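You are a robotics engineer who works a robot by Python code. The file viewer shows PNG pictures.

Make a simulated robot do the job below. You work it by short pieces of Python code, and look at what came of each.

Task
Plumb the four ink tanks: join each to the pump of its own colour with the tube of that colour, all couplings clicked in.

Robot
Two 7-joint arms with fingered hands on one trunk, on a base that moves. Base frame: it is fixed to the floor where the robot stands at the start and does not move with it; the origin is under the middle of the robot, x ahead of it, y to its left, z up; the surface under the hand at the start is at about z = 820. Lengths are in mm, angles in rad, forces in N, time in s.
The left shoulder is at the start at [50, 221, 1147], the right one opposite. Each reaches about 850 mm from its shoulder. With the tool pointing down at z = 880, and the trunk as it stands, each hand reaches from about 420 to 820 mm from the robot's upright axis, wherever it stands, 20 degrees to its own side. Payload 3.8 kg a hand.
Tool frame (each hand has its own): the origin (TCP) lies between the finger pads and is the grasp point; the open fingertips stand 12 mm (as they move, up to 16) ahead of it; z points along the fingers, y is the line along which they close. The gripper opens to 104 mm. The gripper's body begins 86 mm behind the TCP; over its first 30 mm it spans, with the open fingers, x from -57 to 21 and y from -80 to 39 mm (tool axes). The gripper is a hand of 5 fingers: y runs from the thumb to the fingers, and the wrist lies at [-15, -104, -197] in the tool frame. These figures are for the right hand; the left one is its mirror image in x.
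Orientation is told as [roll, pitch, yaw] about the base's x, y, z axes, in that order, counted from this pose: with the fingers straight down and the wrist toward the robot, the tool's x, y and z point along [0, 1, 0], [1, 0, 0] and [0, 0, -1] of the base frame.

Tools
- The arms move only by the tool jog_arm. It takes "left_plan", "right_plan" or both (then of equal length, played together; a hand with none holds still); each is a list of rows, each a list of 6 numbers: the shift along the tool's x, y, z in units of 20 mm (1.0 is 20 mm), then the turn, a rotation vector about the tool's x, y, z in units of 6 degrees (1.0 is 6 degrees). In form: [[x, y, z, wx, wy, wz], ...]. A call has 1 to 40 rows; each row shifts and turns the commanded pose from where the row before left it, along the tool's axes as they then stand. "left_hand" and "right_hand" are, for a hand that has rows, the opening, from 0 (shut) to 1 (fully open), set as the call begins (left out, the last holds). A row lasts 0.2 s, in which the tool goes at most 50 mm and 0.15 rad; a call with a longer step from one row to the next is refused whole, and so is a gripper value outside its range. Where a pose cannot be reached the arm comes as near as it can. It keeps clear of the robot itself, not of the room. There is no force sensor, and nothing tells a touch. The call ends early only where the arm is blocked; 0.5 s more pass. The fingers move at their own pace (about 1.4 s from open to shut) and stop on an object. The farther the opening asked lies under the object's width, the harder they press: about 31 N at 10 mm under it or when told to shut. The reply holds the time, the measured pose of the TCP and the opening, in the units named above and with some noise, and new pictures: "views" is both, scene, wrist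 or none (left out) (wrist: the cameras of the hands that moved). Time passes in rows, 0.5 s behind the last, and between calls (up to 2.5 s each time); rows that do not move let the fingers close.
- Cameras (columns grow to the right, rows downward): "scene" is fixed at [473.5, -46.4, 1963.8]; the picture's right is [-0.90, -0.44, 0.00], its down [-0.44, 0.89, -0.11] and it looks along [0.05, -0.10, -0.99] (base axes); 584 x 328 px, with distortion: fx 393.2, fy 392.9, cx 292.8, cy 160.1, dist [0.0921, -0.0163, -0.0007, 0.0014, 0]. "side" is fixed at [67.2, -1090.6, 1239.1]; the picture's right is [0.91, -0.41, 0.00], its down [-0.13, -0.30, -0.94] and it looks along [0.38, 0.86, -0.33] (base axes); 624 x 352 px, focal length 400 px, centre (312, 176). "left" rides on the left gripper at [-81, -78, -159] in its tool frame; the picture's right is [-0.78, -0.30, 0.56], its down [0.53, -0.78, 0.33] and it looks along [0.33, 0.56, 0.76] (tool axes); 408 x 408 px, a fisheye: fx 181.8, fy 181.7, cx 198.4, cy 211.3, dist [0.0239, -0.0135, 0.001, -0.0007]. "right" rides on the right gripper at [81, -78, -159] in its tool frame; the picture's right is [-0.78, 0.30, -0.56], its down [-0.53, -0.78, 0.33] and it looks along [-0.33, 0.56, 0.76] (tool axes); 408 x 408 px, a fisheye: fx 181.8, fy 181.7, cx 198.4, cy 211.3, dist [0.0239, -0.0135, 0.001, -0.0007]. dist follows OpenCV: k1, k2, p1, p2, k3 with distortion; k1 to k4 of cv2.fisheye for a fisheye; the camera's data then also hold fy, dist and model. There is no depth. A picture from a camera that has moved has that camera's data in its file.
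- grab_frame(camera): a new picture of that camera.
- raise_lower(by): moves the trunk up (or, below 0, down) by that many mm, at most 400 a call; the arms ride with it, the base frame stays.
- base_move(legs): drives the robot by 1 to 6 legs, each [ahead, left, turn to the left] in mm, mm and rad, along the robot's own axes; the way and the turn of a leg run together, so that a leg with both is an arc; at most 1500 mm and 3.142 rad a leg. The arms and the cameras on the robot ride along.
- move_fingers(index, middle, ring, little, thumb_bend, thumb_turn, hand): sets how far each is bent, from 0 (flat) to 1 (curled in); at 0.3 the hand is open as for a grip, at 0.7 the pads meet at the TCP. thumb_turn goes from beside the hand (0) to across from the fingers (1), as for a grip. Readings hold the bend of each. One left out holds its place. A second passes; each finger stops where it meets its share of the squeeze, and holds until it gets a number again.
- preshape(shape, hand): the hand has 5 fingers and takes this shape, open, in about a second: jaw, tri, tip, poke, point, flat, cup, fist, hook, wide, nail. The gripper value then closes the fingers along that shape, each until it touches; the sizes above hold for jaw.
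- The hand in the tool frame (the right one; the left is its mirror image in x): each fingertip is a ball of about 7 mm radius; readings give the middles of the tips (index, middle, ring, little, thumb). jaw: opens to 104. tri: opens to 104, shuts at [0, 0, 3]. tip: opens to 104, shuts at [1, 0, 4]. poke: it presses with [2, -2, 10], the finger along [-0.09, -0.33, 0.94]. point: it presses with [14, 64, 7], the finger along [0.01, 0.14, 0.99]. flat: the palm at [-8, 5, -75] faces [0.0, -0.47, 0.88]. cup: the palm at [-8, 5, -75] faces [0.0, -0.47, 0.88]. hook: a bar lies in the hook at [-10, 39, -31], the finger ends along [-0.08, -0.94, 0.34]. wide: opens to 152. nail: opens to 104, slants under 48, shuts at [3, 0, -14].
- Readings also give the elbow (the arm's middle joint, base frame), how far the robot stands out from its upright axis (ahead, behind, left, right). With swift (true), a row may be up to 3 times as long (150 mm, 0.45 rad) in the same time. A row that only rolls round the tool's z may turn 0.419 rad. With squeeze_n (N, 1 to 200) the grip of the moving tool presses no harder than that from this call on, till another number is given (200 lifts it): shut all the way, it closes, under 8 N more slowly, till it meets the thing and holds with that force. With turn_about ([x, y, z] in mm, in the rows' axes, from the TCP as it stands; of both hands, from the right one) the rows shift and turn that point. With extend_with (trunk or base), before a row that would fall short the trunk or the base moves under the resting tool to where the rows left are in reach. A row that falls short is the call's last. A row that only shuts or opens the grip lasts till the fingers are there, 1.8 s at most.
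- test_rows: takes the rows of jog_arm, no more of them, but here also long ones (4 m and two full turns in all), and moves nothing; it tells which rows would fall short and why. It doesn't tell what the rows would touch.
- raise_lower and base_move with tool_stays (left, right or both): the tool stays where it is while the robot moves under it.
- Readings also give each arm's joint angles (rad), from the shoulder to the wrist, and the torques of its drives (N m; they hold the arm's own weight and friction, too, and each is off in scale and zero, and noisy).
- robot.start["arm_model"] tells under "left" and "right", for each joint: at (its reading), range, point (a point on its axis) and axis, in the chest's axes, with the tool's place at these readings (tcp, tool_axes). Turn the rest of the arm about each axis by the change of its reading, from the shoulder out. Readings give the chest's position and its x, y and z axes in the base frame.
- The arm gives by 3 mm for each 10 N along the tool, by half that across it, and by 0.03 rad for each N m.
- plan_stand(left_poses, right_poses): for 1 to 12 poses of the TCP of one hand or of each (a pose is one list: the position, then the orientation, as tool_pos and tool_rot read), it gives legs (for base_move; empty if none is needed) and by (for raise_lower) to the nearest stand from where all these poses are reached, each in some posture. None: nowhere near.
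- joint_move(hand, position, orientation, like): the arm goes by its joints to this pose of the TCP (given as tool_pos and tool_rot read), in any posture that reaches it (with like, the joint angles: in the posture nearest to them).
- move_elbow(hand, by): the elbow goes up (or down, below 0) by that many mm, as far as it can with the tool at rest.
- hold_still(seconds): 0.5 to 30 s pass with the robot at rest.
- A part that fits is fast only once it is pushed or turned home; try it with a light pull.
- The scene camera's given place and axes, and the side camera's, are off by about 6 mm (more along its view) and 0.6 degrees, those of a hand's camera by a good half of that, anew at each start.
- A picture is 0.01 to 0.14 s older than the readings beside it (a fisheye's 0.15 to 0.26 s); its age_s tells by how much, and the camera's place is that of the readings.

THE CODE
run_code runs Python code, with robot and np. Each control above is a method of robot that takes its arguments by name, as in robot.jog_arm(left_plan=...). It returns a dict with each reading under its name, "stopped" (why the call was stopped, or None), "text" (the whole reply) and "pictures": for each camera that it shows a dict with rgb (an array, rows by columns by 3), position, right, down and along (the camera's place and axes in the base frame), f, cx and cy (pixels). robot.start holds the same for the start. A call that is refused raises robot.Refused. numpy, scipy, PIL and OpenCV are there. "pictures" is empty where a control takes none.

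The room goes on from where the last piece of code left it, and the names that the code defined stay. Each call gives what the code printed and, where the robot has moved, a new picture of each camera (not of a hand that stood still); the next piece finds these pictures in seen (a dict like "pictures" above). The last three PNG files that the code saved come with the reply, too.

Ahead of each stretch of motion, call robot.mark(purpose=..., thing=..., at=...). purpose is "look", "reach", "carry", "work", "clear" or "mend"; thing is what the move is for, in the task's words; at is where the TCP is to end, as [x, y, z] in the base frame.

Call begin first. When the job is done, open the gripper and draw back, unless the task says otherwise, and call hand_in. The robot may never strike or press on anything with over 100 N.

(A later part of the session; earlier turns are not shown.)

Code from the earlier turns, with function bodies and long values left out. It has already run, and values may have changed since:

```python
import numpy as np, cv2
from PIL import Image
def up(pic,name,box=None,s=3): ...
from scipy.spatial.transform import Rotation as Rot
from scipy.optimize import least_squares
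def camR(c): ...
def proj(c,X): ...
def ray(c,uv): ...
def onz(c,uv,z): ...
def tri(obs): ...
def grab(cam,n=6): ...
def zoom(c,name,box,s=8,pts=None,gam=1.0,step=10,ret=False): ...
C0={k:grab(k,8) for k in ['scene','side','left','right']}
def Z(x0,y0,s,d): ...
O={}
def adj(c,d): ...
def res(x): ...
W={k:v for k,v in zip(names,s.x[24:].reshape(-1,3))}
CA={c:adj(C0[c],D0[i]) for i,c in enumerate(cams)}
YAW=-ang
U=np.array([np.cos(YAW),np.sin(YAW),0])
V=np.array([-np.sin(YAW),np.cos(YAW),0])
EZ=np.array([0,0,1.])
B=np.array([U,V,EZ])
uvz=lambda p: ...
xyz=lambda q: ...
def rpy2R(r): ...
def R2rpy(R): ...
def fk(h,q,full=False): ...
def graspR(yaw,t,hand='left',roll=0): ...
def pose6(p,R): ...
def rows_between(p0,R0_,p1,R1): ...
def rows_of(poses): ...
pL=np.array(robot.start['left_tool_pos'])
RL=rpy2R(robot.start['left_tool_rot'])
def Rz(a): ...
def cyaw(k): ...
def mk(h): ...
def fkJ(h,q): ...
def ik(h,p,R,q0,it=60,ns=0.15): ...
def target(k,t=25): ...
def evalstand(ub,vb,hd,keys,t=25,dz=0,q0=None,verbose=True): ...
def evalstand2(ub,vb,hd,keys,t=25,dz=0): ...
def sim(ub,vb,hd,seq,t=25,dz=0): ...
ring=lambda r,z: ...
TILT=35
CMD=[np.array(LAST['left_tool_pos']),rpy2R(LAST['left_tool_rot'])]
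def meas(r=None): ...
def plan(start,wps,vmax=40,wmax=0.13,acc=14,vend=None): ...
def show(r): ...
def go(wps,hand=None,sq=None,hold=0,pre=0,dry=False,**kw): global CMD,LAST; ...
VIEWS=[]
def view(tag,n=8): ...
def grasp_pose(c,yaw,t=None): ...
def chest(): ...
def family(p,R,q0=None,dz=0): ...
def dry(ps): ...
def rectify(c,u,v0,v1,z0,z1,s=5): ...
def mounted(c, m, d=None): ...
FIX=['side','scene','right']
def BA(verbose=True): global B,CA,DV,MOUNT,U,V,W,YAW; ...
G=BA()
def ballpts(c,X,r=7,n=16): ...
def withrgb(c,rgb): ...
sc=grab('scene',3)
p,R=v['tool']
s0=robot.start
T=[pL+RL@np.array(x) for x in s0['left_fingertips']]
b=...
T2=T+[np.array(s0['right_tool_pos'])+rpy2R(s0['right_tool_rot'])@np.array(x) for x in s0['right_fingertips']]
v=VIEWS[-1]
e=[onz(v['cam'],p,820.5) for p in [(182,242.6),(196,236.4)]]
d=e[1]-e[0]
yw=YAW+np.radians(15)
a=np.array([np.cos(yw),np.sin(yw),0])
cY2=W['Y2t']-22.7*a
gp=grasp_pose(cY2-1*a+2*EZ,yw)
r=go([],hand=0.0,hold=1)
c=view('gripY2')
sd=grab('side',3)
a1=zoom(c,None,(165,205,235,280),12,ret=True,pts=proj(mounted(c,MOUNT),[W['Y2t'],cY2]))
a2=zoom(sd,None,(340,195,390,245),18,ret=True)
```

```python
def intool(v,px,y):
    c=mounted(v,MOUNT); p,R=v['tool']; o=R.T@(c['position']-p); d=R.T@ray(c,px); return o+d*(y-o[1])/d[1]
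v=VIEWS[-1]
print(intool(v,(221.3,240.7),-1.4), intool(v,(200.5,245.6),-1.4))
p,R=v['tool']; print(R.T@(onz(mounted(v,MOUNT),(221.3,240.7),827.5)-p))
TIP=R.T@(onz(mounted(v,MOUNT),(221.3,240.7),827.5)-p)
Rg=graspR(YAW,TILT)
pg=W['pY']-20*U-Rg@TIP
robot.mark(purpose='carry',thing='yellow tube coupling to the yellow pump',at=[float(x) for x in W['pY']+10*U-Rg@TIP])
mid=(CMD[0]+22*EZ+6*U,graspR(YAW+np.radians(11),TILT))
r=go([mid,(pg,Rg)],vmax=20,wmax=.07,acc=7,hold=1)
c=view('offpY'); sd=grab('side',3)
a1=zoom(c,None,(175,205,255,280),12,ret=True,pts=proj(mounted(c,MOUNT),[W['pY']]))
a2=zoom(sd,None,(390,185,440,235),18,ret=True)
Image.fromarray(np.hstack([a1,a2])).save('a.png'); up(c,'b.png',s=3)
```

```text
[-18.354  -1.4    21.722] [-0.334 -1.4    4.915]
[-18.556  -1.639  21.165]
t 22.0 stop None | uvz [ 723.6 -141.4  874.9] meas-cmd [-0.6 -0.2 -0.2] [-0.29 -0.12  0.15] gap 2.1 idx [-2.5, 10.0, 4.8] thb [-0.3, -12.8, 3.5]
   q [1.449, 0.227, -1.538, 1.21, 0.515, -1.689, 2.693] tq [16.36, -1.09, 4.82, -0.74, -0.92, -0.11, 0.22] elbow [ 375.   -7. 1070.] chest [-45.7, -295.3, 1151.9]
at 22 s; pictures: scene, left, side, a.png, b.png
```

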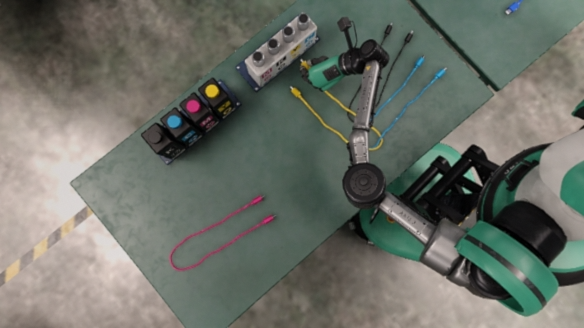

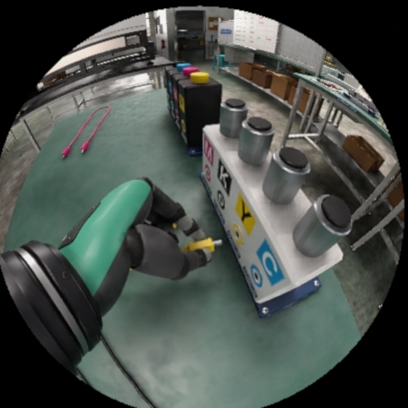

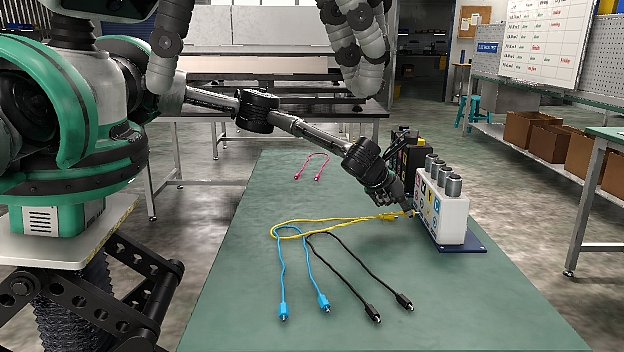

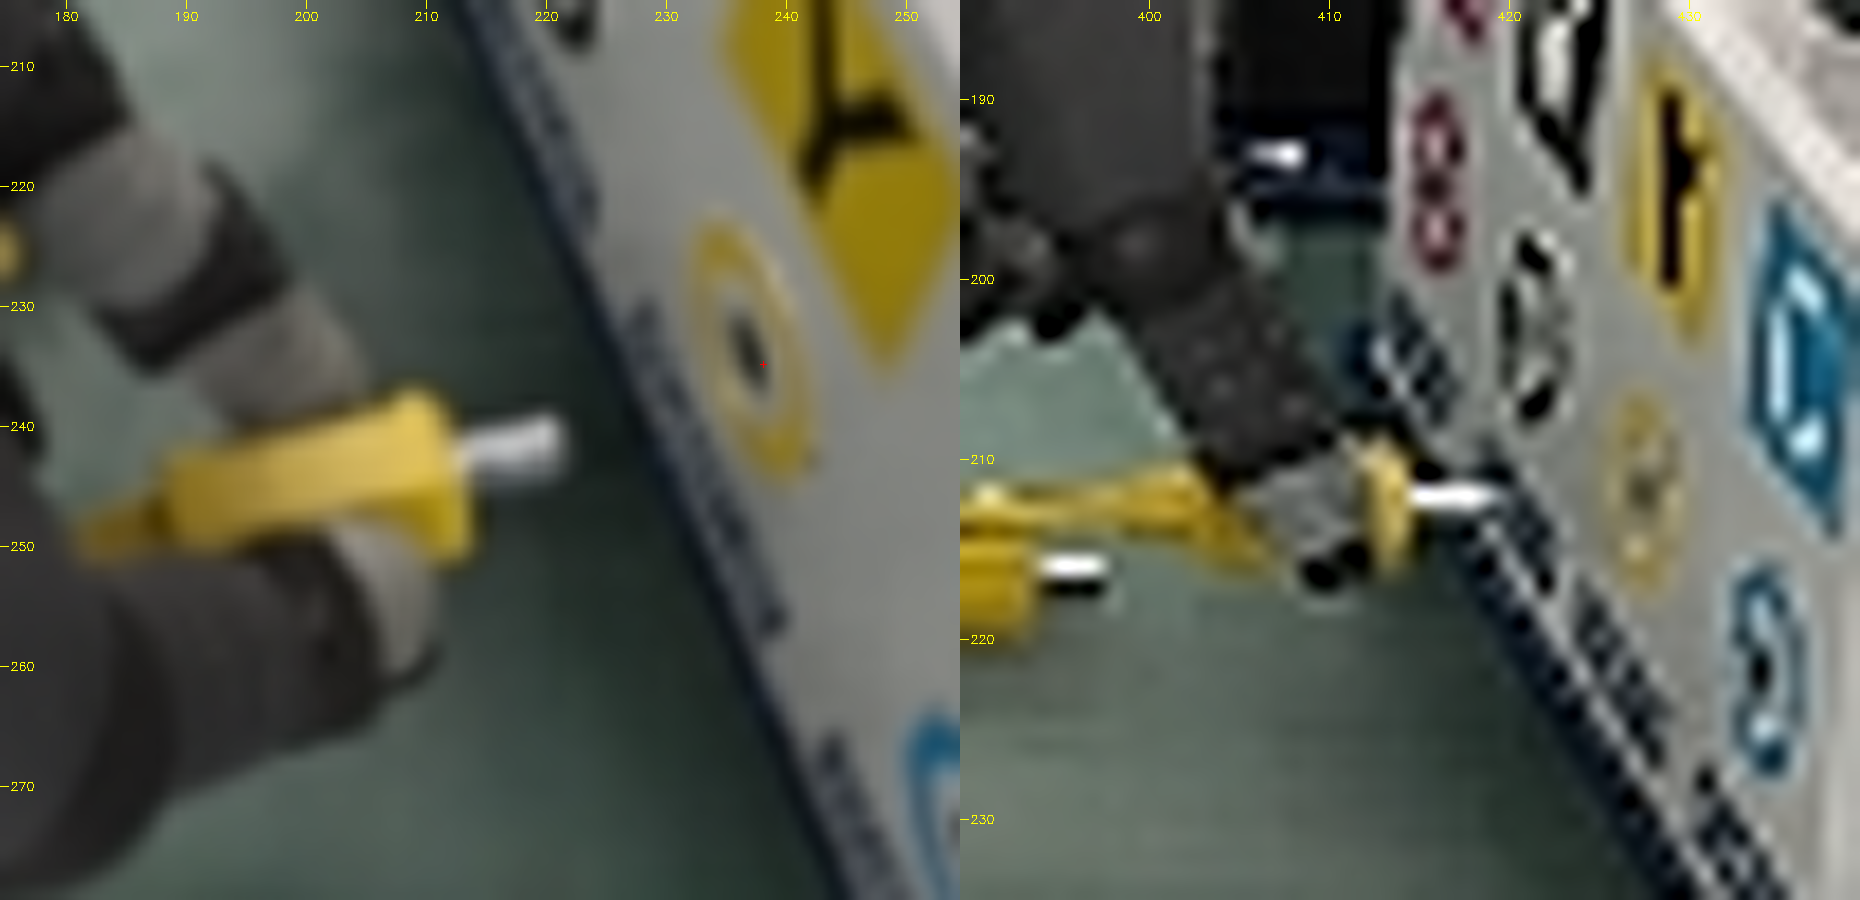

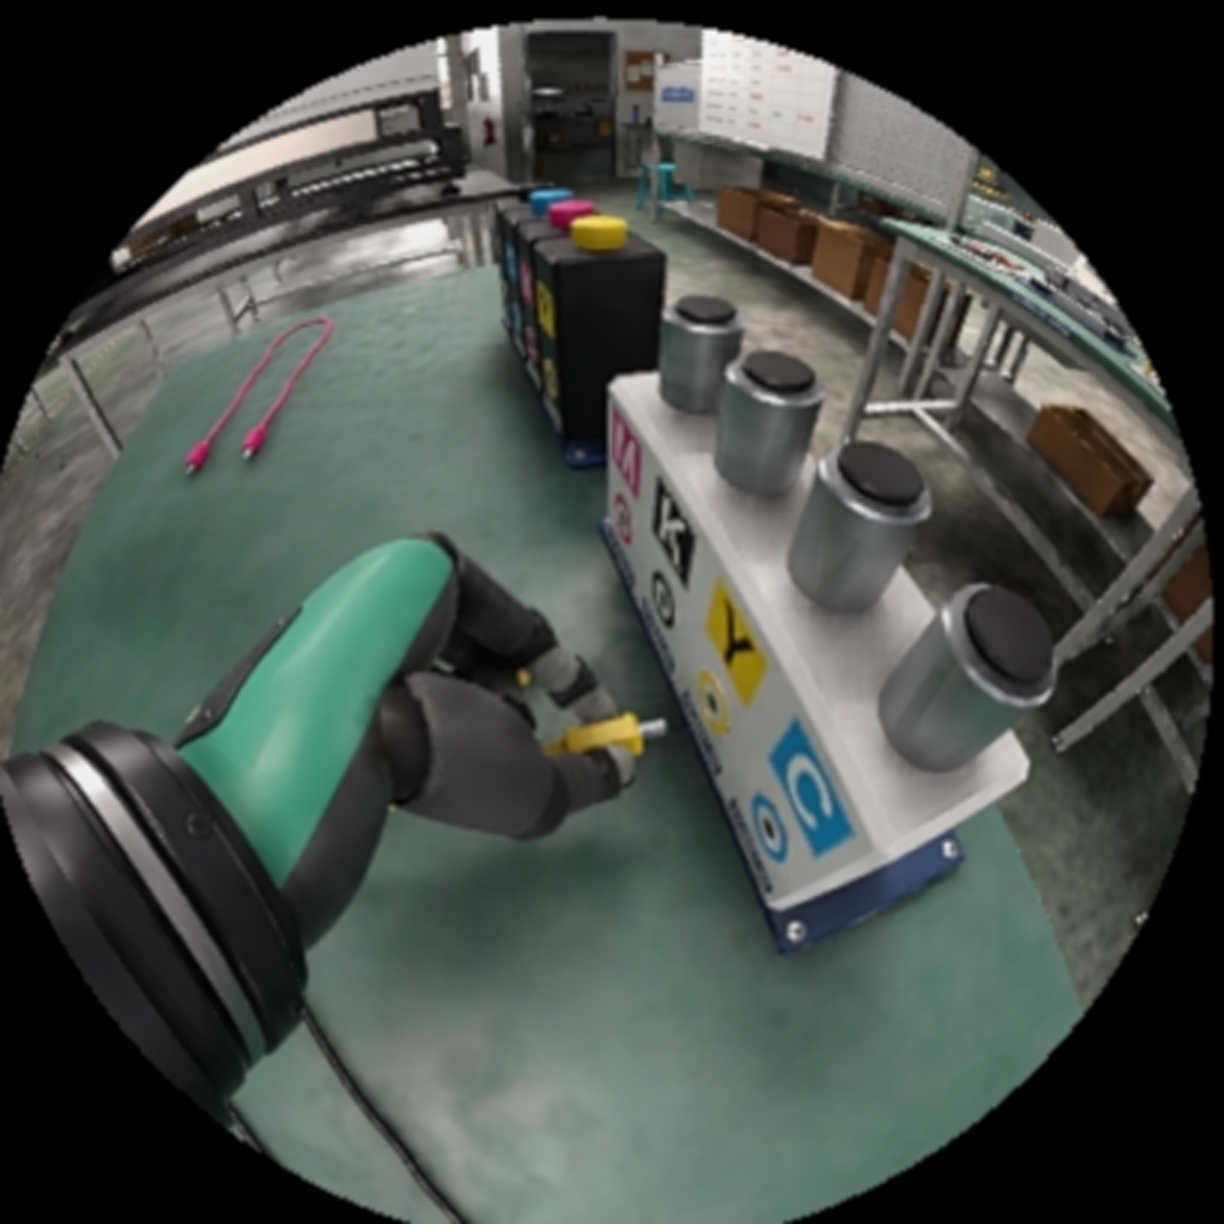

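```python
SS=8
def lin(im): return im.astype(float)
def polymask(pts,box,shift=(0,0)):
    x0,y0,x1,y1=box; m=np.zeros(((y1-y0)*SS,(x1-x0)*SS),np.uint8)
    q=((np.array(pts)+shift-[x0,y0]+.5)*SS-.5)*16
    cv2.fillPoly(m,[np.round(q).astype(np.int32)],255,cv2.LINE_8,4); return m.astype(np.float32)/255
def down(m,sig):
    m=cv2.GaussianBlur(m,(0,0),sig*SS,borderType=cv2.BORDER_REPLICATE); return cv2.resize(m,(m.shape[1]//SS,m.shape[0]//SS),interpolation=cv2.INTER_AREA)
TH=np.linspace(0,2*np.pi,48,endpoint=False)
def circ(X,r,e1,e2): return X+r*(np.outer(np.cos(TH),e1)+np.outer(np.sin(TH),e2))
RING=[13,8.6,3.5]
def fitring(c,rgb,X,sig=.75,radii=None,excl=None,free=False,init=(0,0)):
    rad=np.array(radii or RING,float); outer=proj(c,circ(X,17.5,V,EZ))+init
    box=(int(outer[:,0].min())-5,int(outer[:,1].min())-5,int(outer[:,0].max())+6,int(outer[:,1].max())+6)
    if box[0]<0 or box[1]<0 or box[2]>rgb.shape[1] or box[3]>rgb.shape[0]: return None
    I=lin(rgb[box[1]:box[3],box[0]:box[2]]); yy,xx=np.mgrid[0:I.shape[0],0:I.shape[1]]
    def model(x,w,ret=False):
        rr=x[2:5] if free else rad; sg=x[5] if free else sig
        M=[down(polymask(proj(c,circ(X,q,V,EZ)),box,x[:2]),sg) for q in rr]
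        A=np.stack([np.ones_like(M[0]),xx/20,yy/20,M[0]-M[1],M[1]-M[2],M[2]],-1)
        co=np.linalg.lstsq(A[w],I[w],rcond=None)[0]
        return (A@co,) if ret else (A[w]@co-I[w]).ravel()
    x=np.r_[init,rad,sig] if free else np.array(init,float)
    for it in range(2):
        w=down(polymask(outer-init,box,x[:2]),.5)>.3
        if excl is not None: w&=~(down(polymask(excl,box),.6)>.05)
        x=gn(lambda x:model(x,w),x,[.12,.12,.2,.2,.2,.05][:len(x)])
    r=model(x,w); return proj(c,X)+x[:2],np.sqrt(np.mean(r**2)),x
def gn(f,x,h,it=6):
    x=np.array(x,float); h=np.array(h,float); r=f(x)
    for i in range(it):
        J=np.array([(f(x+h[j]*np.eye(len(x))[j])-f(x-h[j]*np.eye(len(x))[j]))/2 for j in range(len(x))]).T
        d=-np.linalg.solve(J.T@J+1e-6*np.eye(len(x)),J.T@r); d*=min(1,8/max(1e-9,np.abs(d).max()))
        for a in (1,.5,.25):
            r2=f(x+a*d*h)
            if r2@r2<r@r: x=x+a*d*h; r=r2; break
        else: break
        if np.abs(d).max()<.05: break
    return x
for v in VIEWS[1:]:
    c=v.get('cam') or mounted(v,MOUNT)
    for k in ['pC','pY','pK']:
        o=fitring(c,v['rgb'],W[k],free=True); print(v['tag'],k,o[0].round(2),round(o[1],1),o[2].round(2))
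```

```text
hovY2 pC [310.48 268.64] 4.7 [-0.02  0.13 12.5   8.8   3.62  0.66]
hovY2 pY [294.81 232.28] 4.4 [-0.02  0.15 12.91  8.13  3.61  0.79]
hovY2 pK [279.19 201.19] 3.7 [-0.14  0.2  12.25  8.97  3.53  0.71]
atY2 pC [335.75 266.36] 4.8 [-0.76 -0.75 12.6   8.75  3.58  0.74]
atY2 pY [319.15 219.97] 4.4 [-0.85 -0.81 12.82  8.47  3.45  0.88]
atY2 pK [302.11 183.36] 5.7 [-0.96 -0.75 12.39  8.84  3.5   0.59]
gripY2 pC [336.85 265.73] 4.6 [ 0.37 -1.59 12.69  8.77  3.58  0.74]
gripY2 pY [320.08 219.39] 3.9 [ 0.09 -1.76 12.83  8.44  3.55  0.9 ]
gripY2 pK [302.86 182.82] 5.2 [-0.22 -1.73 12.41  8.88  3.5   0.62]
offpY pC [255.79 275.73] 5.9 [-1.16 -1.04 12.9   8.58  3.78  0.69]
offpY pY [236.93 233.81] 5.9 [-1.18 -1.04 12.82  8.22  3.76  0.82]
offpY pK [220.46 199.4 ] 6.8 [-1.23 -0.9  12.55  8.84  3.62  0.68]
at 22 s; pictures: none, as the robot has not moved
```

```python
RING=[12.6,8.75,3.55]
def rays(c,uv):
    uv=np.array(uv,float); x=(uv[:,0]-c['cx'])/c['f']; y=(uv[:,1]-c['cy'])/c.get('fy',c['f'])
    if c.get('model')=='fisheye':
        td=np.hypot(x,y)+1e-9; k=c['dist']; th=td.copy()
        for _ in range(8): th=td/(1+k[0]*th**2+k[1]*th**4+k[2]*th**6+k[3]*th**8)
        d=np.c_[np.sin(th)*x/td,np.sin(th)*y/td,np.cos(th)]
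    else:
        if c.get('model')=='radial':
            K=np.array([[c['f'],0,c['cx']],[0,c['fy'],c['cy']],[0,0,1]]); q=cv2.undistortPoints(uv[:,None],K,np.array(c['dist']))[:,0]; x,y=q.T
        d=np.c_[x,y,np.ones_like(x)]; d/=np.linalg.norm(d,axis=1)[:,None]
    return d@camR(c)
def fitpatch(c,rgb,ref,X,hv=21,hz=18,init=(0,0)):
    quad=np.array([X+a*hv*V+b*hz*EZ for a,b in [(-1,-1),(-1,0),(-1,1),(0,1),(1,1),(1,0),(1,-1),(0,-1)]]); outer=proj(c,quad)
    box=(int(outer[:,0].min())-6,int(outer[:,1].min())-6,int(outer[:,0].max())+7,int(outer[:,1].max())+7)
    if box[0]<0 or box[1]<0 or box[2]>408 or box[3]>408: return None
    I=lin(rgb[box[1]:box[3],box[0]:box[2]]); yy,xx=np.mgrid[box[1]:box[3],box[0]:box[2]]
    def model(x,w):
        sub=[]
        for dx,dy in [(-.25,-.25),(.25,-.25),(-.25,.25),(.25,.25)]:
            d=rays(c,np.c_[xx.ravel()+dx-x[0],yy.ravel()+dy-x[1]]); o=np.array(c['position']); Pw=o+d*(((X-o)@U)/(d@U))[:,None]
            px=proj(ref['cam'],Pw).astype(np.float32)
            sub.append(cv2.remap(ref['rgb'].astype(np.float32),px[:,0].reshape(xx.shape),px[:,1].reshape(xx.shape),cv2.INTER_CUBIC))
        T=np.mean(sub,0); T2=cv2.GaussianBlur(T,(0,0),.7); out=[]
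        for ch in range(3):
            A=np.c_[np.ones(w.sum()),T[...,ch][w],T2[...,ch][w]]; out.append(A@np.linalg.lstsq(A,I[...,ch][w],rcond=None)[0]-I[...,ch][w])
        return np.concatenate(out)
    x=np.array(init,float)
    for it in range(2):
        w=down(polymask(outer,box,x),.4)>.6; x=gn(lambda x:model(x,w),x,[.15,.15])
    return proj(c,X)+x,np.sqrt(np.mean(model(x,w)**2)),x
def pnp(v,obs,prior=(.6,.003)):
    ks=[k for k in obs if k in W]; X=np.array([W[k] for k in ks]); o=np.array([obs[k][:2] for k in ks]); s=np.array([[obs[k][2] if len(obs[k])>2 else .35] for k in ks])
    f=lambda d: np.r_[((proj(mounted(v,MOUNT,d),X)-o)/s).ravel(),d[:3]/prior[0],d[3:]/prior[1]]
    r=least_squares(f,np.zeros(6),loss='soft_l1',f_scale=1.5,x_scale=[1,1,1,.003,.003,.003]); v['cam']=mounted(v,MOUNT,r.x); v['dv']=r.x
    return {k:(proj(v['cam'],W[k])-obs[k][:2]).round(2) for k in ks}
REF={}
def register(v,rings,labels,verbose=True):
    v.setdefault('obs',{}); v.setdefault('cam',mounted(v,MOUNT))
    for it in range(2):
        for k in rings:
            o=fitring(v['cam'],v['rgb'],W[k],sig=.72)
            if o is not None: v['obs'][k]=np.r_[o[0],.1]
        for k in labels:
            if REF[k] is v: continue
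            o=fitpatch(v['cam'],v['rgb'],REF[k],W[k])
            if o is not None: v['obs'][k]=np.r_[o[0],.1]
        e=pnp(v,v['obs'])
    if verbose: print(v['tag'],'dv',uvz(v['dv'][:3]).round(2),np.degrees(B@v['dv'][3:]).round(2),{k:tuple(e[k].tolist()) for k in list(rings)+list(labels) if k in e})
PR=['pC','pY','pK','pM']; PL=['L'+k for k in PR]
for v in VIEWS[1:]: register(v,PR,[])
ref=VIEWS[2]
for k in PR:
    W['L'+k]=W[k]+40*EZ; REF['L'+k]=ref; ref['obs']['L'+k]=np.r_[proj(ref['cam'],W['L'+k]),.1]
for v in VIEWS[1:]: register(v,PR,PL)
```

```text
hovY2 dv [ 0.04 -0.    0.09] [ 0.04 -0.04  0.  ] {'pC': (-0.03, 0.01), 'pY': (-0.04, -0.02), 'pK': (0.06, -0.06), 'pM': (0.08, -0.11)}
atY2 dv [ 0.58 -0.38 -0.25] [-0.07 -0.06 -0.15] {'pC': (-0.01, -0.03), 'pY': (-0.0, 0.03), 'pK': (0.06, 0.04), 'pM': (-0.03, -0.03)}
gripY2 dv [ 0.28 -0.43 -1.08] [-0.16  0.09 -0.18] {'pC': (-0.01, -0.04), 'pY': (-0.03, 0.04), 'pK': (0.07, 0.04), 'pM': (-0.02, -0.02)}
offpY dv [ 0.45 -0.78 -0.21] [-0.16 -0.08 -0.18] {'pC': (-0.0, -0.02), 'pY': (-0.01, 0.04), 'pK': (0.05, -0.0), 'pM': (-0.01, -0.01)}
hovY2 dv [-0.19  0.22  0.34] [ 0.   -0.05 -0.02] {'pC': (-0.03, 0.06), 'pY': (-0.01, 0.03), 'pK': (0.1, 0.02), 'pM': (0.12, -0.03), 'LpC': (0.0, -0.02), 'LpY': (-0.07, -0.1), 'LpK': (-0.06, -0.13), 'LpM': (0.02, -0.1)}
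atY2 dv [ 0.59 -0.39 -0.24] [-0.07 -0.06 -0.15] {'pC': (-0.01, -0.04), 'pY': (0.0, 0.03), 'pK': (0.07, 0.04), 'pM': (-0.04, -0.03), 'LpC': (-0.0, -0.0), 'LpY': (-0.0, -0.0), 'LpK': (0.0, -0.0), 'LpM': (0.0, -0.0)}
gripY2 dv [ 0.21 -0.46 -1.31] [-0.15  0.03 -0.16] {'pC': (0.0, -0.04), 'pY': (-0.02, 0.03), 'pK': (0.07, 0.03), 'pM': (0.0, -0.02), 'LpC': (-0.01, 0.01), 'LpY': (-0.0, 0.0), 'LpK': (-0.02, -0.0), 'LpM': (-0.02, 0.0)}
offpY dv [ 0.66 -0.66  0.11] [-0.19  0.01 -0.24] {'pC': (-0.04, -0.03), 'pY': (-0.04, 0.09), 'pK': (0.0, 0.01), 'pM': (0.0, 0.02), 'LpC': (0.07, 0.01), 'LpY': (-0.04, -0.06), 'LpK': (0.03, 0.01), 'LpM': (0.03, -0.03)}
at 22 s; pictures: none, as the robot has not moved
```

```python
v=VIEWS[-1]
zoom(v,'a.png',(160,55,365,325),6,pts=proj(v['cam'],[W[k] for k in 'moC moY moK moM pRF pRB tRF tY tM capY'.split()]),step=20)
v=VIEWS[2]
zoom(v,'b.png',(225,45,408,325),6,pts=proj(v['cam'],[W[k] for k in 'moY moK moM pRF pRB tRF tY tM capY'.split()]),step=20)
sc=grab('scene',4); zoom(sc,'c.png',(275,35,335,105),14,pts=proj(CA['scene'],[W['pY'],W['pY']-20*U]))
```

```text
at 22 s; pictures: a.png, b.png, c.png
```

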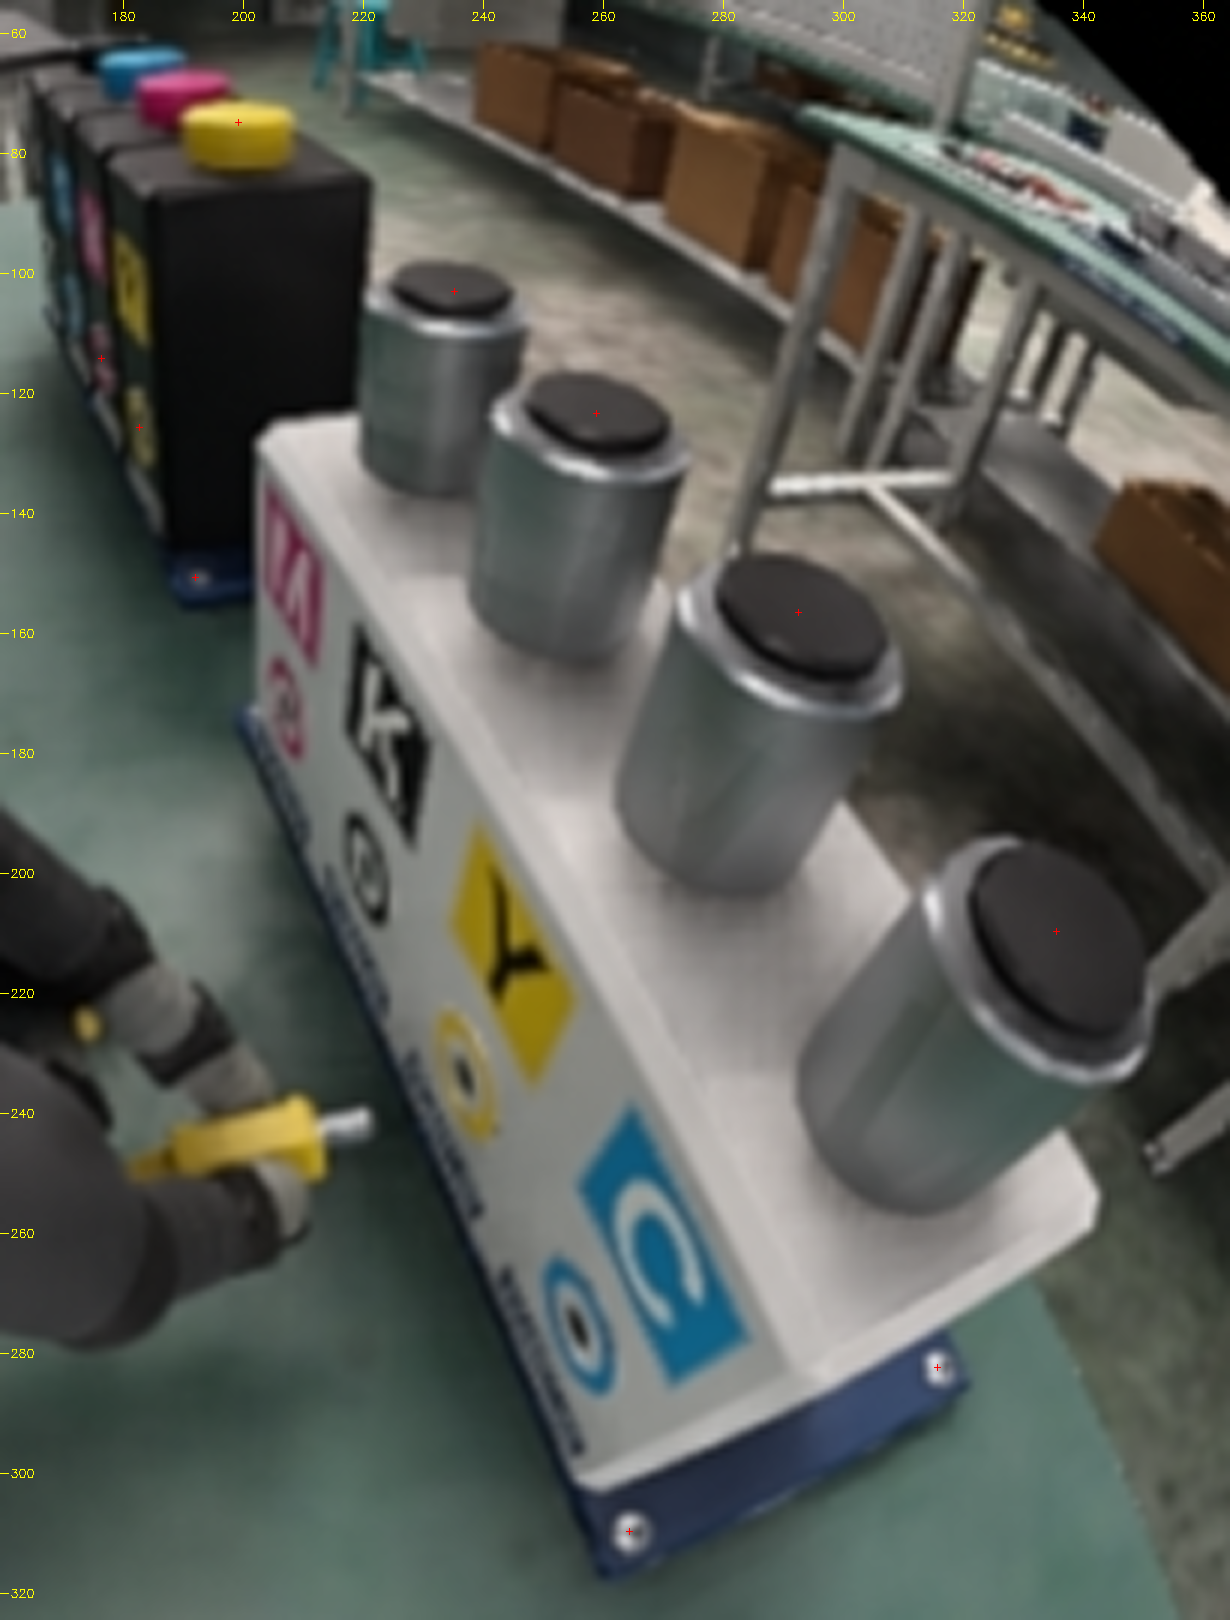

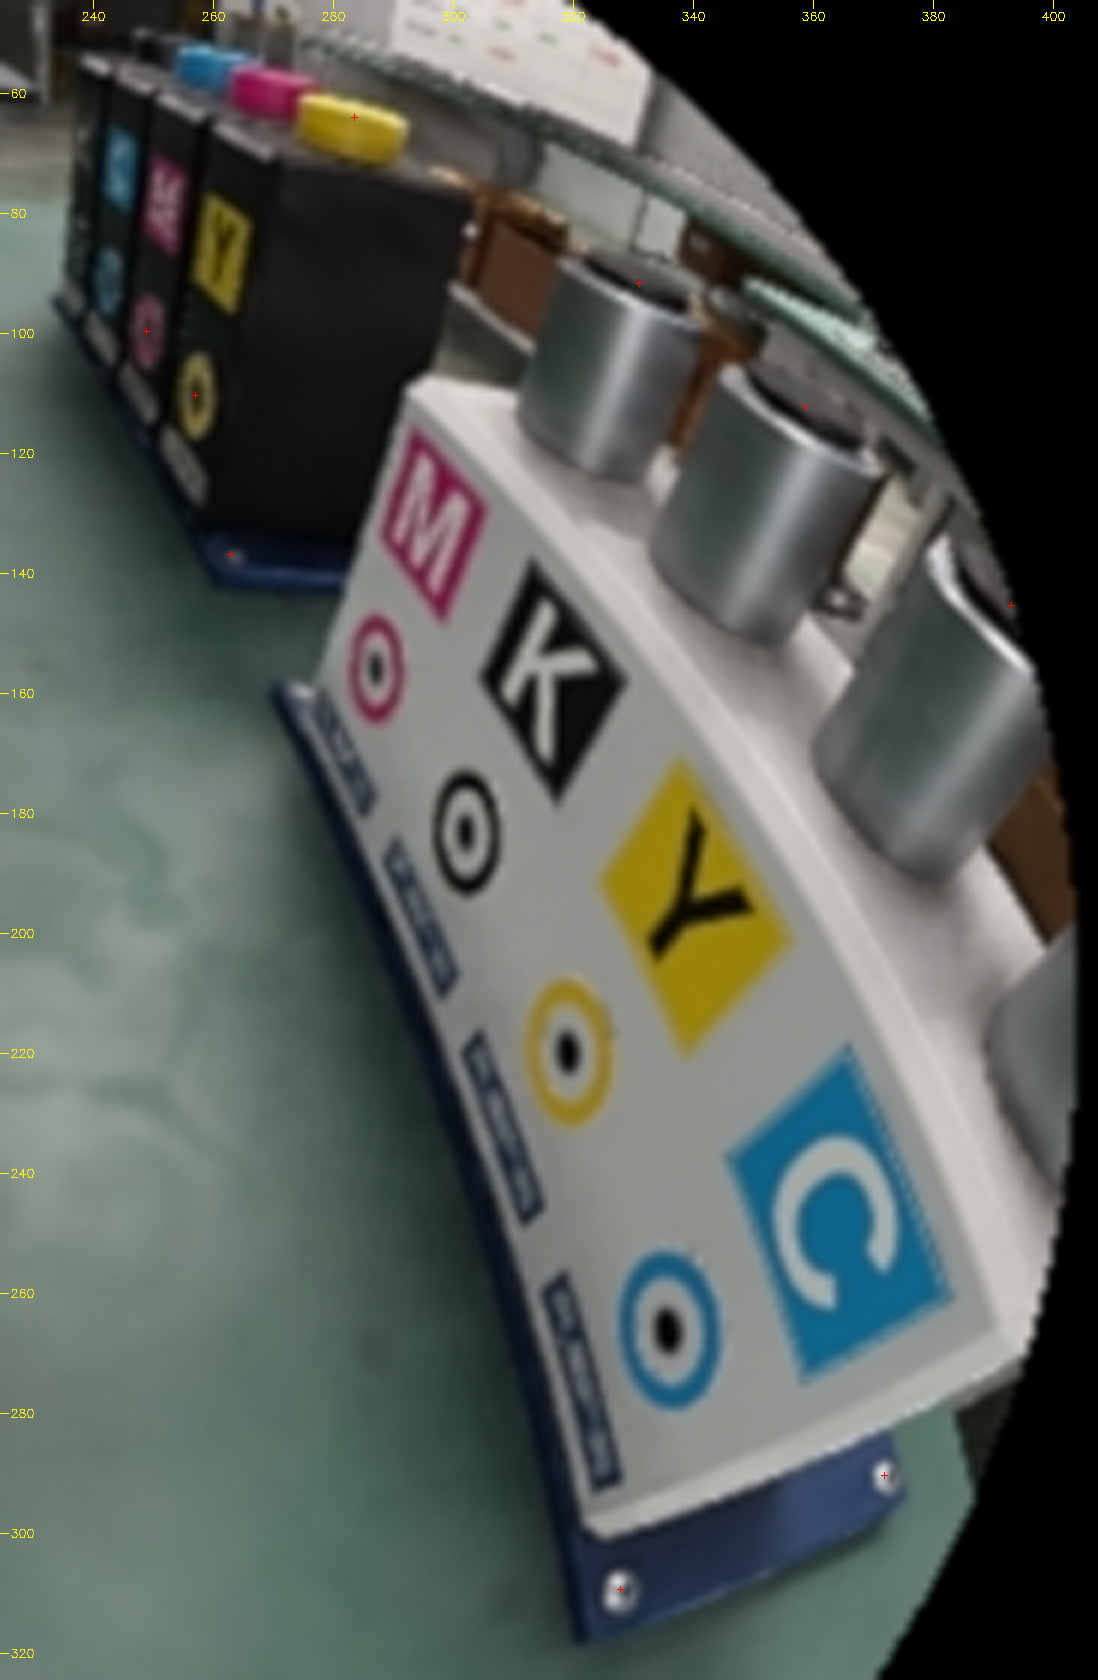

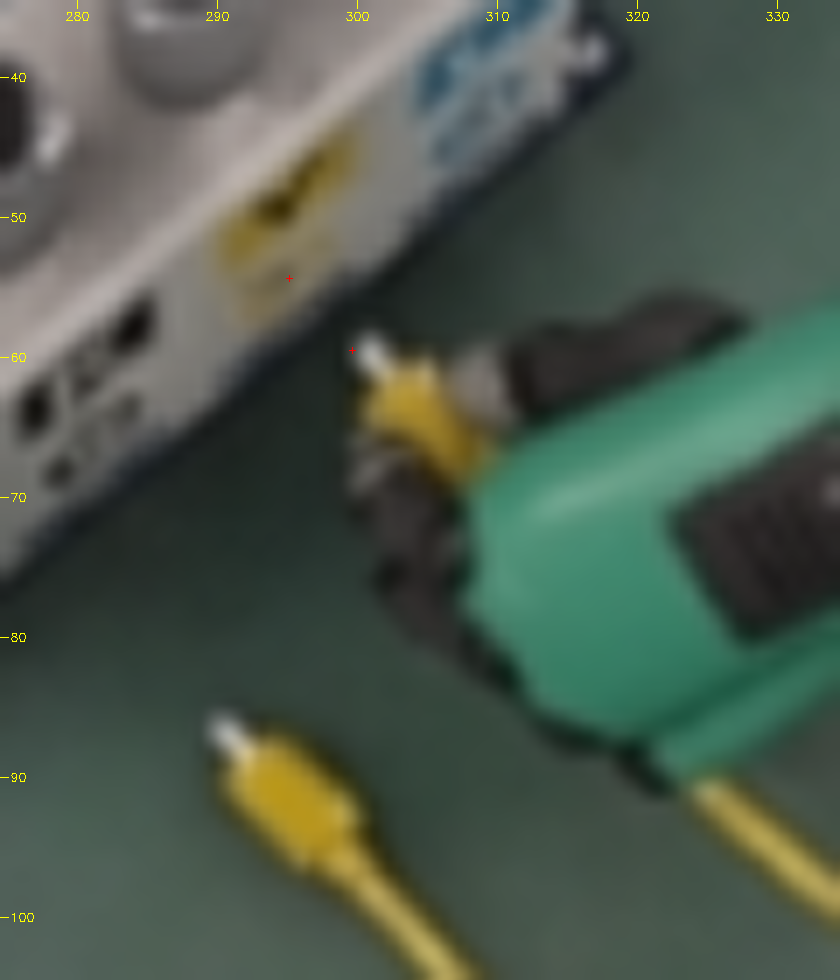

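```python
from scipy.spatial import ConvexHull
for k in ['pC','pY','pK','pM','tY','tM','tC']:
    for cn in ['side','scene']:
        if cn=='scene' : continue
        o=fitring(CA[cn],C0[cn]['rgb'],W[k],sig=.35); print(cn,k,o[0].round(2),O[cn][k][:2].round(2),round(o[1],1))
        O[cn][k]=np.r_[o[0],.2]
DIM=dict(Rh=8.4,Lb=25.4,rp=2.9,Lp=10.,rc0=5.,rc1=3.3,Lc=10.)
def plugframe(x):
    # x: u,v,z of the body's front-face centre, yaw, pitch(up), roll  (deg, work frame)
    F=xyz(x[:3]); y,p_,r_=np.radians(x[3:6])
    a=(np.cos(y)*U+np.sin(y)*V)*np.cos(p_)+np.sin(p_)*EZ; l=np.cross(EZ,a); l/=np.linalg.norm(l); n=np.cross(a,l)
    return F,a,l*np.cos(r_)+n*np.sin(r_),-l*np.sin(r_)+n*np.cos(r_)
def hull(px): return px[ConvexHull(px).vertices]
def plugmasks(c,x,box,D):
    F,a,l,n=plugframe(x); o=np.array(c['position']); h=np.arange(6)*np.pi/3
    ring=D['Rh']*(np.outer(np.cos(h),l)+np.outer(np.sin(h),n)); fr=F+ring; bk=fr-D['Lb']*a
    M=[]; 
    for i in range(6):
        j=(i+1)%6; nn=ring[i]+ring[j]; q=np.array([fr[i],fr[j],bk[j],bk[i]])
        M.append(polymask(proj(c,q),box)*float(nn@(o-q.mean(0))>0))
    front=a@(o-F)>0; back=a@(o-F+D['Lb']*a)<0
    M.append(polymask(proj(c,fr),box)*float(front)+polymask(proj(c,bk),box)*float(back))
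    w=o-F; w-=a*(w@a); w/=np.linalg.norm(w); e=np.cross(a,w)
    pin=polymask(hull(proj(c,np.vstack([circ(F,D['rp'],e,w),circ(F+(D['Lp']-.8)*a,D['rp'],e,w),circ(F+D['Lp']*a,D['rp']-.8,e,w)]))),box)
    half=polymask(proj(c,np.array([F-8*a,F+20*a,F+20*a+8*e,F-8*a+8*e])),box)
    cone=polymask(hull(proj(c,np.vstack([circ(F-D['Lb']*a,D['rc0'],e,w),circ(F-(D['Lb']+D['Lc'])*a,D['rc1'],e,w)]))),box)
    body=np.clip(sum(M),0,1); tot=np.maximum(sum(M),1); M=[m/tot for m in M]
    if front: M=[m*(1-pin) for m in M]
    else: pin=pin*(1-body)
    if back: M=[m*(1-cone) for m in M]
    else: cone=cone*(1-body)
    return M+[pin*half,pin*(1-half),cone]
def plugres(job,x,D,ret=False):
    c,box,w,I=job['c'],job['box'],job['w'],job['I']; yy,xx=np.mgrid[0:I.shape[0],0:I.shape[1]]; xx=(xx-xx.mean())/15; yy=(yy-yy.mean())/15
    M=plugmasks(c,x,box,D); sig=job['sig']; k=job.get('sharp',0)
    Ms=[down(m,sig) for m in M]
    if k: Ms=[m*(1+k)-k*cv2.GaussianBlur(m,(0,0),1.0) for m in Ms]
    bg=1-sum(Ms); body=sum(Ms[:7])
    out=np.zeros_like(I)
    for ch in range(3):
        cols=[bg,bg*xx,bg*yy,bg*xx*yy,bg*xx*xx,bg*yy*yy,body*xx,body*yy]+Ms
        if job.get('BG') is not None: cols.append(bg*(job['BG'][...,ch]-job['BG'][...,ch].mean())/50)
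        A=np.stack(cols,-1); Aw=A[w]; pri=np.zeros(A.shape[-1]); pri[8:15]=job['col'][ch]; lam=np.full(A.shape[-1],1e-3); lam[8:15]=.02
        co=np.linalg.solve(Aw.T@Aw+np.diag(lam),Aw.T@I[...,ch][w]+lam*pri); out[...,ch]=A@co
    return out if ret else (out-I)[w].ravel()
def mkjob(c,rgb,x,sig,excl=(),back=24,pad=2.5,sharp=0,BG=None,wt=1.):
    F,a,l,n=plugframe(x)
    hb=hull(proj(c,np.vstack([circ(F,8.6,l,n),circ(F-back*a,8.6,l,n)]))); hp=hull(proj(c,np.vstack([circ(F,3,l,n),circ(F+10*a,3,l,n)])))
    al=np.vstack([hb,hp]); box=(int(al[:,0].min())-7,int(al[:,1].min())-7,int(al[:,0].max())+8,int(al[:,1].max())+8)
    m=np.maximum(polymask(hb,box),polymask(hp,box)); kk=int(pad*SS); m=cv2.dilate(m,cv2.getStructuringElement(cv2.MORPH_ELLIPSE,(2*kk+1,2*kk+1)))
    w=down(m,.1)>.5
    if back<24:
        e=np.cross(a,np.array(c['position'])-F); e/=np.linalg.norm(e)
        w&=down(polymask(proj(c,np.array([F-back*a+25*e,F-back*a-25*e,F-60*a-25*e,F-60*a+25*e])),box),.1)<.5
    for e in excl: w&=down(polymask(e,box),.1)<.5
    I=lin(rgb[box[1]:box[3],box[0]:box[2]]); core=(down(polymask(hb,box),.5)>.9)&w
    return dict(c=c,box=box,w=w,I=I,sig=sig,sharp=sharp,wt=wt,col=np.median(I[core],0) if core.any() else I.mean((0,1)),BG=None if BG is None else lin(BG[box[1]:box[3],box[0]:box[2]]))
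def showjobs(jobs,x,name,D=None,S=380):
    D=D or DIM; cols=[]
    for j in jobs:
        o=plugres(j,x,D,True); o[~j['w']]*=.35; s=S/max(j['I'].shape[:2]); f=lambda im:cv2.resize(np.clip(im,0,255).astype(np.uint8),None,fx=s,fy=s,interpolation=cv2.INTER_CUBIC)
        pad=lambda im:np.pad(im,((0,S+2-im.shape[0]),(0,S+2-im.shape[1]),(0,0)))
        cols.append(np.vstack([pad(f(j['I'])),pad(f(o))]))
    Image.fromarray(np.hstack(cols)).save(name)
v=VIEWS[2]; x=np.r_[uvz(onz(v['cam'],(210.2,241),827.5)),15,0,0]
job=mkjob(v['cam'],v['rgb'],x,.72,back=33)
keys=['Rh','Lb','rp','Lp','rc0']
def f(z):
    D=dict(DIM); D.update(zip(keys,z[4:])); return plugres(job,np.r_[z[0],z[1],827.5,z[2],0,z[3]],D)
z=gn(f,np.r_[x[0],x[1],15,0,[DIM[k] for k in keys]],[.15,.15,.6,1.5,.15,.2,.15,.2,.2],it=12); print(z,np.sqrt(np.mean(f(z)**2)))
D=dict(DIM); D.update(zip(keys,z[4:])); xY2=np.r_[z[0],z[1],827.5,z[2],0,z[3]]; showjobs([job],xY2,'a.png',D,S=600)
```

```text
side pC [434.2  221.86] [434.25 221.75] 17.3
side pY [427.52 212.02] [427.38 211.75] 8.9
side pK [421.28 203.02] [421.25 202.62] 29.2
side pM [415.98 194.88] [415.75 194.5 ] 22.5
side tY [402.97 175.1 ] [402.88 175.5 ] 38.3
side tM [398.26 169.25] [398.25 168.5 ] 21.3
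side tC [394.52 162.57] [394.12 162.62] 26.2
[ 655.995 -136.929   13.186   -1.056    8.352   25.265    3.353    9.828    5.384] 10.209318028829935
at 22 s; pictures: a.png
```

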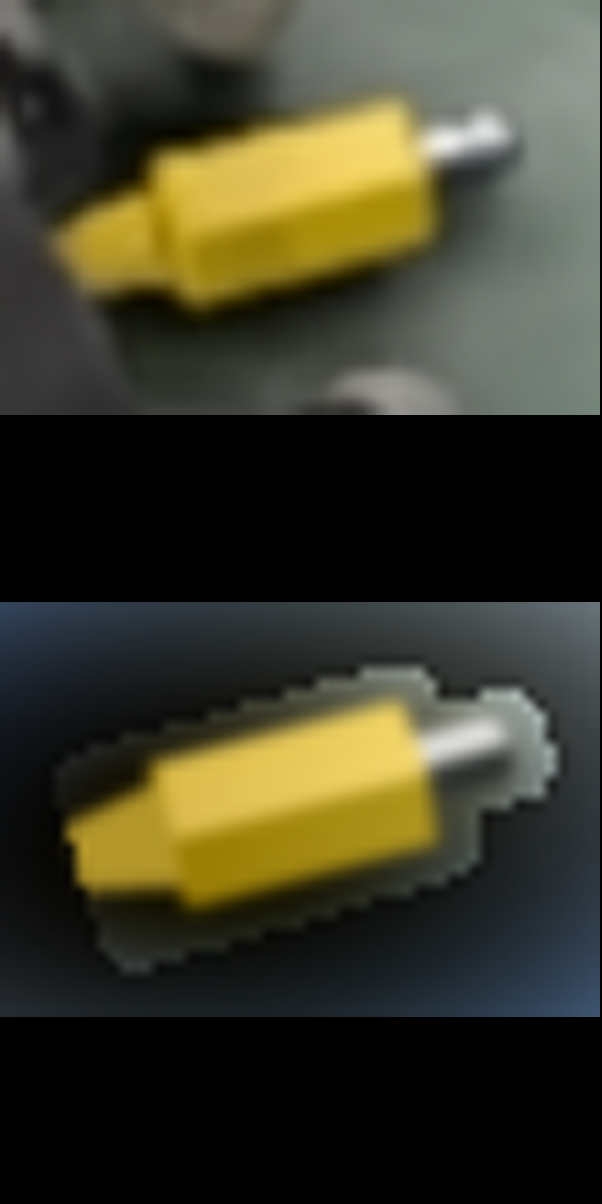

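```python
DIM.update(Rh=8.35,Lb=25.3,rp=3.0,Lp=10.,rc0=5.3)
# drop the rough hand-picked coupling points: the couplings move
for o in list(O.values())+[v.get('obs',{}) for v in VIEWS]:
    for k in list(o):
        if k[0] in 'YKCM' and k[1] in '12' and k[2]=='t': o.pop(k)
VIEWS[-1]['obs'].update(Z(160,55,6,dict(pRF=(631,1533),pRB=(939,1368),tRF=(199,578))))
VIEWS[2]['obs'].update(Z(225,45,6,dict(pRF=(620,1592),pRB=(886,1478),tRF=(233,557))))
for v in VIEWS[1:]: register(v,PR+(['tY','tM'] if v['tag']!='offpY' else ['tY']),PL,verbose=False)
import inspect
def BA(verbose=True,use=None):
    global MOUNT,CA,W,YAW,U,V,B,G
    vs=[v for v in (use or VIEWS) if v.get('obs')]
    allobs=[O[c] for c in FIX]+[O['left']]+[v['obs'] for v in vs]
    nm=sorted({k for o in allobs for k in o if sum(k in q for q in allobs)>=2})
    ix={k:i for i,k in enumerate(nm)}; nv=len(vs)
    idx=[[ix[k] for k in o if k in ix] for o in allobs]; ob=[np.array([o[k][:2] for k in o if k in ix]) for o in allobs]
    sg=[np.array([[o[k][2] if len(o[k])>2 else .35] for k in o if k in ix]) for o in allobs]
    def unpack(x): return x[:18].reshape(3,6),x[18:24],x[24:30],x[30:30+6*nv].reshape(nv,6),x[30+6*nv:38+6*nv],x[38+6*nv:].reshape(-1,3)
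    def camsof(x):
        D,m,d0,dv,g,X=unpack(x)
        return [adj(C0[c],D[i]) for i,c in enumerate(FIX)]+[mounted(C0['left'],m,d0)]+[mounted(v,m,dv[i]) for i,v in enumerate(vs)]
    def res(x):
        D,m,d0,dv,g,X=unpack(x); out=[((proj(c,X[i])-o)/s).ravel() for c,i,o,s in zip(camsof(x),idx,ob,sg)]
        out+=[(D[:,:3]/6).ravel(),(D[:,3:]/.009).ravel(),m[:3]/2.5,m[3:]/.005,d0/np.array([3,3,.7,.003,.003,.005]),(dv[:,:3]/.5).ravel(),(dv[:,3:]/.002).ravel()]
        Q=X@np.array([[np.cos(g[0]),np.sin(g[0]),0],[-np.sin(g[0]),np.cos(g[0]),0],[0,0,1]]).T
        for i,k in enumerate('pC pY pK pM'.split()): out.append((Q[ix[k]]-[g[1],g[3]+i*g[4],g[2]])/.05)
        for i,k in enumerate('tY tM tC tK'.split()): out.append((Q[ix[k]]-[g[1],g[5]+i*g[6],g[2]])/np.array([.1,.05,.1]))
        for k in ix:
            if k[0] in 'YKCM' and k[1] in '12': out.append([(X[ix[k],2]-g[7])/.4])
            if k[0]=='L': out.append([(Q[ix[k],0]-g[1])/.1])
        for v_,k,cn,px,s_ in TIPOBS:
            p,R=v_['tool']; Xw=p+R@k; cs=dict(zip(FIX,[adj(C0[c],D[i]) for i,c in enumerate(FIX)])); cs['left']=mounted(v_,m)
            out.append((proj(cs[cn],Xw)-px)/s_)
        return np.concatenate(out)
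    q=uvz(W['pC']);q2=uvz(W['tY'])
    x0=np.r_[np.zeros(30+6*nv),YAW,q[0],q[2],q[1],52.3,q2[1],61.8,827.5,np.ravel([W[k] for k in nm])]; x0[18:24]=MOUNT
    s=least_squares(res,x0,x_scale='jac',max_nfev=6)
    s=least_squares(res,s.x,loss='soft_l1',f_scale=1.5,x_scale='jac',max_nfev=10)
    D,m,d0,dv,g,X=unpack(s.x); cs=camsof(s.x); MOUNT=m
    for i,c in enumerate(FIX+['left']): CA[c]=cs[i]
    for i,v in enumerate(vs): v['cam']=cs[4+i]; v['dv']=dv[i]
    for k in nm: W[k]=X[ix[k]].copy()
    YAW=g[0]; U=np.array([np.cos(YAW),np.sin(YAW),0]);V=np.array([-np.sin(YAW),np.cos(YAW),0]);B=np.array([U,V,EZ]); G=g
    sd=np.sqrt(np.diag(np.linalg.inv(s.jac.T@s.jac)))
    if verbose:
        print('rms',np.sqrt(np.mean(s.fun**2)).round(2),'mount',m[:3].round(1),np.degrees(m[3:]).round(2),'sd',sd[18:21].round(1))
        print('yaw',np.degrees(g[0]).round(2),'u,z,vpC,pitch,vtY,pitch,zplug',g[1:].round(2),'sd',sd[31+6*nv:38+6*nv].round(2))
        for v in vs[-6:]: print(v['tag'],uvz(v['dv'][:3]).round(2),np.degrees(B@v['dv'][3:]).round(2))
v=VIEWS[1]
TIPOBS=[(v,np.array([0,-26.9,2.3]),'side',np.array([374.7,208.8]),.5),(v,np.array([0,-26.9,2.3]),'scene',np.array([329.5,79.4]),.5),
        (v,np.array([0,-26.9,2.3]),'left',np.array([207.2,265.8]),1.),(v,np.array([0.2,24.7,4.8]),'left',np.array([192.5,224.8]),1.)]
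BA()
def capsule(c,p0,p1,r0,r1): return hull(np.vstack([ballpts(c,p0,r0),ballpts(c,p1,r1)]))
def truetool(v):
    p,R=v['tool']; d=v['dv']; c0=mounted(v,MOUNT); Rd=Rot.from_rotvec(d[3:]).as_matrix()
    return c0['position']+d[:3]+Rd@(p-c0['position']),Rd@R
def fingers(v,c,gr=0):
    p,R=truetool(v); T=lambda q:p+R@np.array(q,float); i,t=v['tips'][0],v['tips'][4]
    return [capsule(c,T(t),T(t+[0,-14,-26]),8+gr,12+gr),capsule(c,T(i),T(i+[0,14,-18]),8+gr,10+gr)]
def heldjobs(v,x,sd=None,sc=None):
    J=[mkjob(v['cam'],v['rgb'],x,.72,excl=fingers(v,v['cam'],.5),back=31,pad=2)]
    if sd is not None: J.append(mkjob(CA['side'],sd['rgb'],x,.3,excl=fingers(v,CA['side'],.5)[:1],back=12,pad=1.5,sharp=.8,BG=C0['side']['rgb']))
    if sc is not None: J.append(mkjob(CA['scene'],sc['rgb'],x,.7,excl=fingers(v,CA['scene'],0),back=18,pad=2))
    return J
v=VIEWS[-1]; sd=grab('side',4); sc=grab('scene',4); v['sd']=sd; v['sc']=sc
x=np.r_[uvz(onz(v['cam'],(212.3,243),G[2])),-3,0,-10]; print(x)
jobs=heldjobs(v,x,sd,sc); showjobs(jobs,x,'a.png',S=500)
```

```text
rms 0.53 mount [4.4 0.1 2.2] [-0.41  0.07  0.02] sd [0.7 0.7 1.2]
yaw -23.83 u,z,vpC,pitch,vtY,pitch,zplug [ 770.67  868.48 -193.56   52.15  112.68   61.64  828.24] sd [0.82 1.21 2.12 0.17 2.35 0.31 1.27]
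hovY2 [-0.58  0.81  0.74] [ 0.04 -0.03  0.03]
atY2 [ 0.57 -0.31  0.04] [ 0.09 -0.03  0.06]
gripY2 [ 0.04 -0.14 -0.76] [-0.08  0.07  0.  ]
offpY [ 0.04 -0.16 -0.06] [-0.09  0.06 -0.09]
[ 740.256 -143.421  868.48    -3.       0.     -10.   ]
at 22 s; pictures: a.png
```

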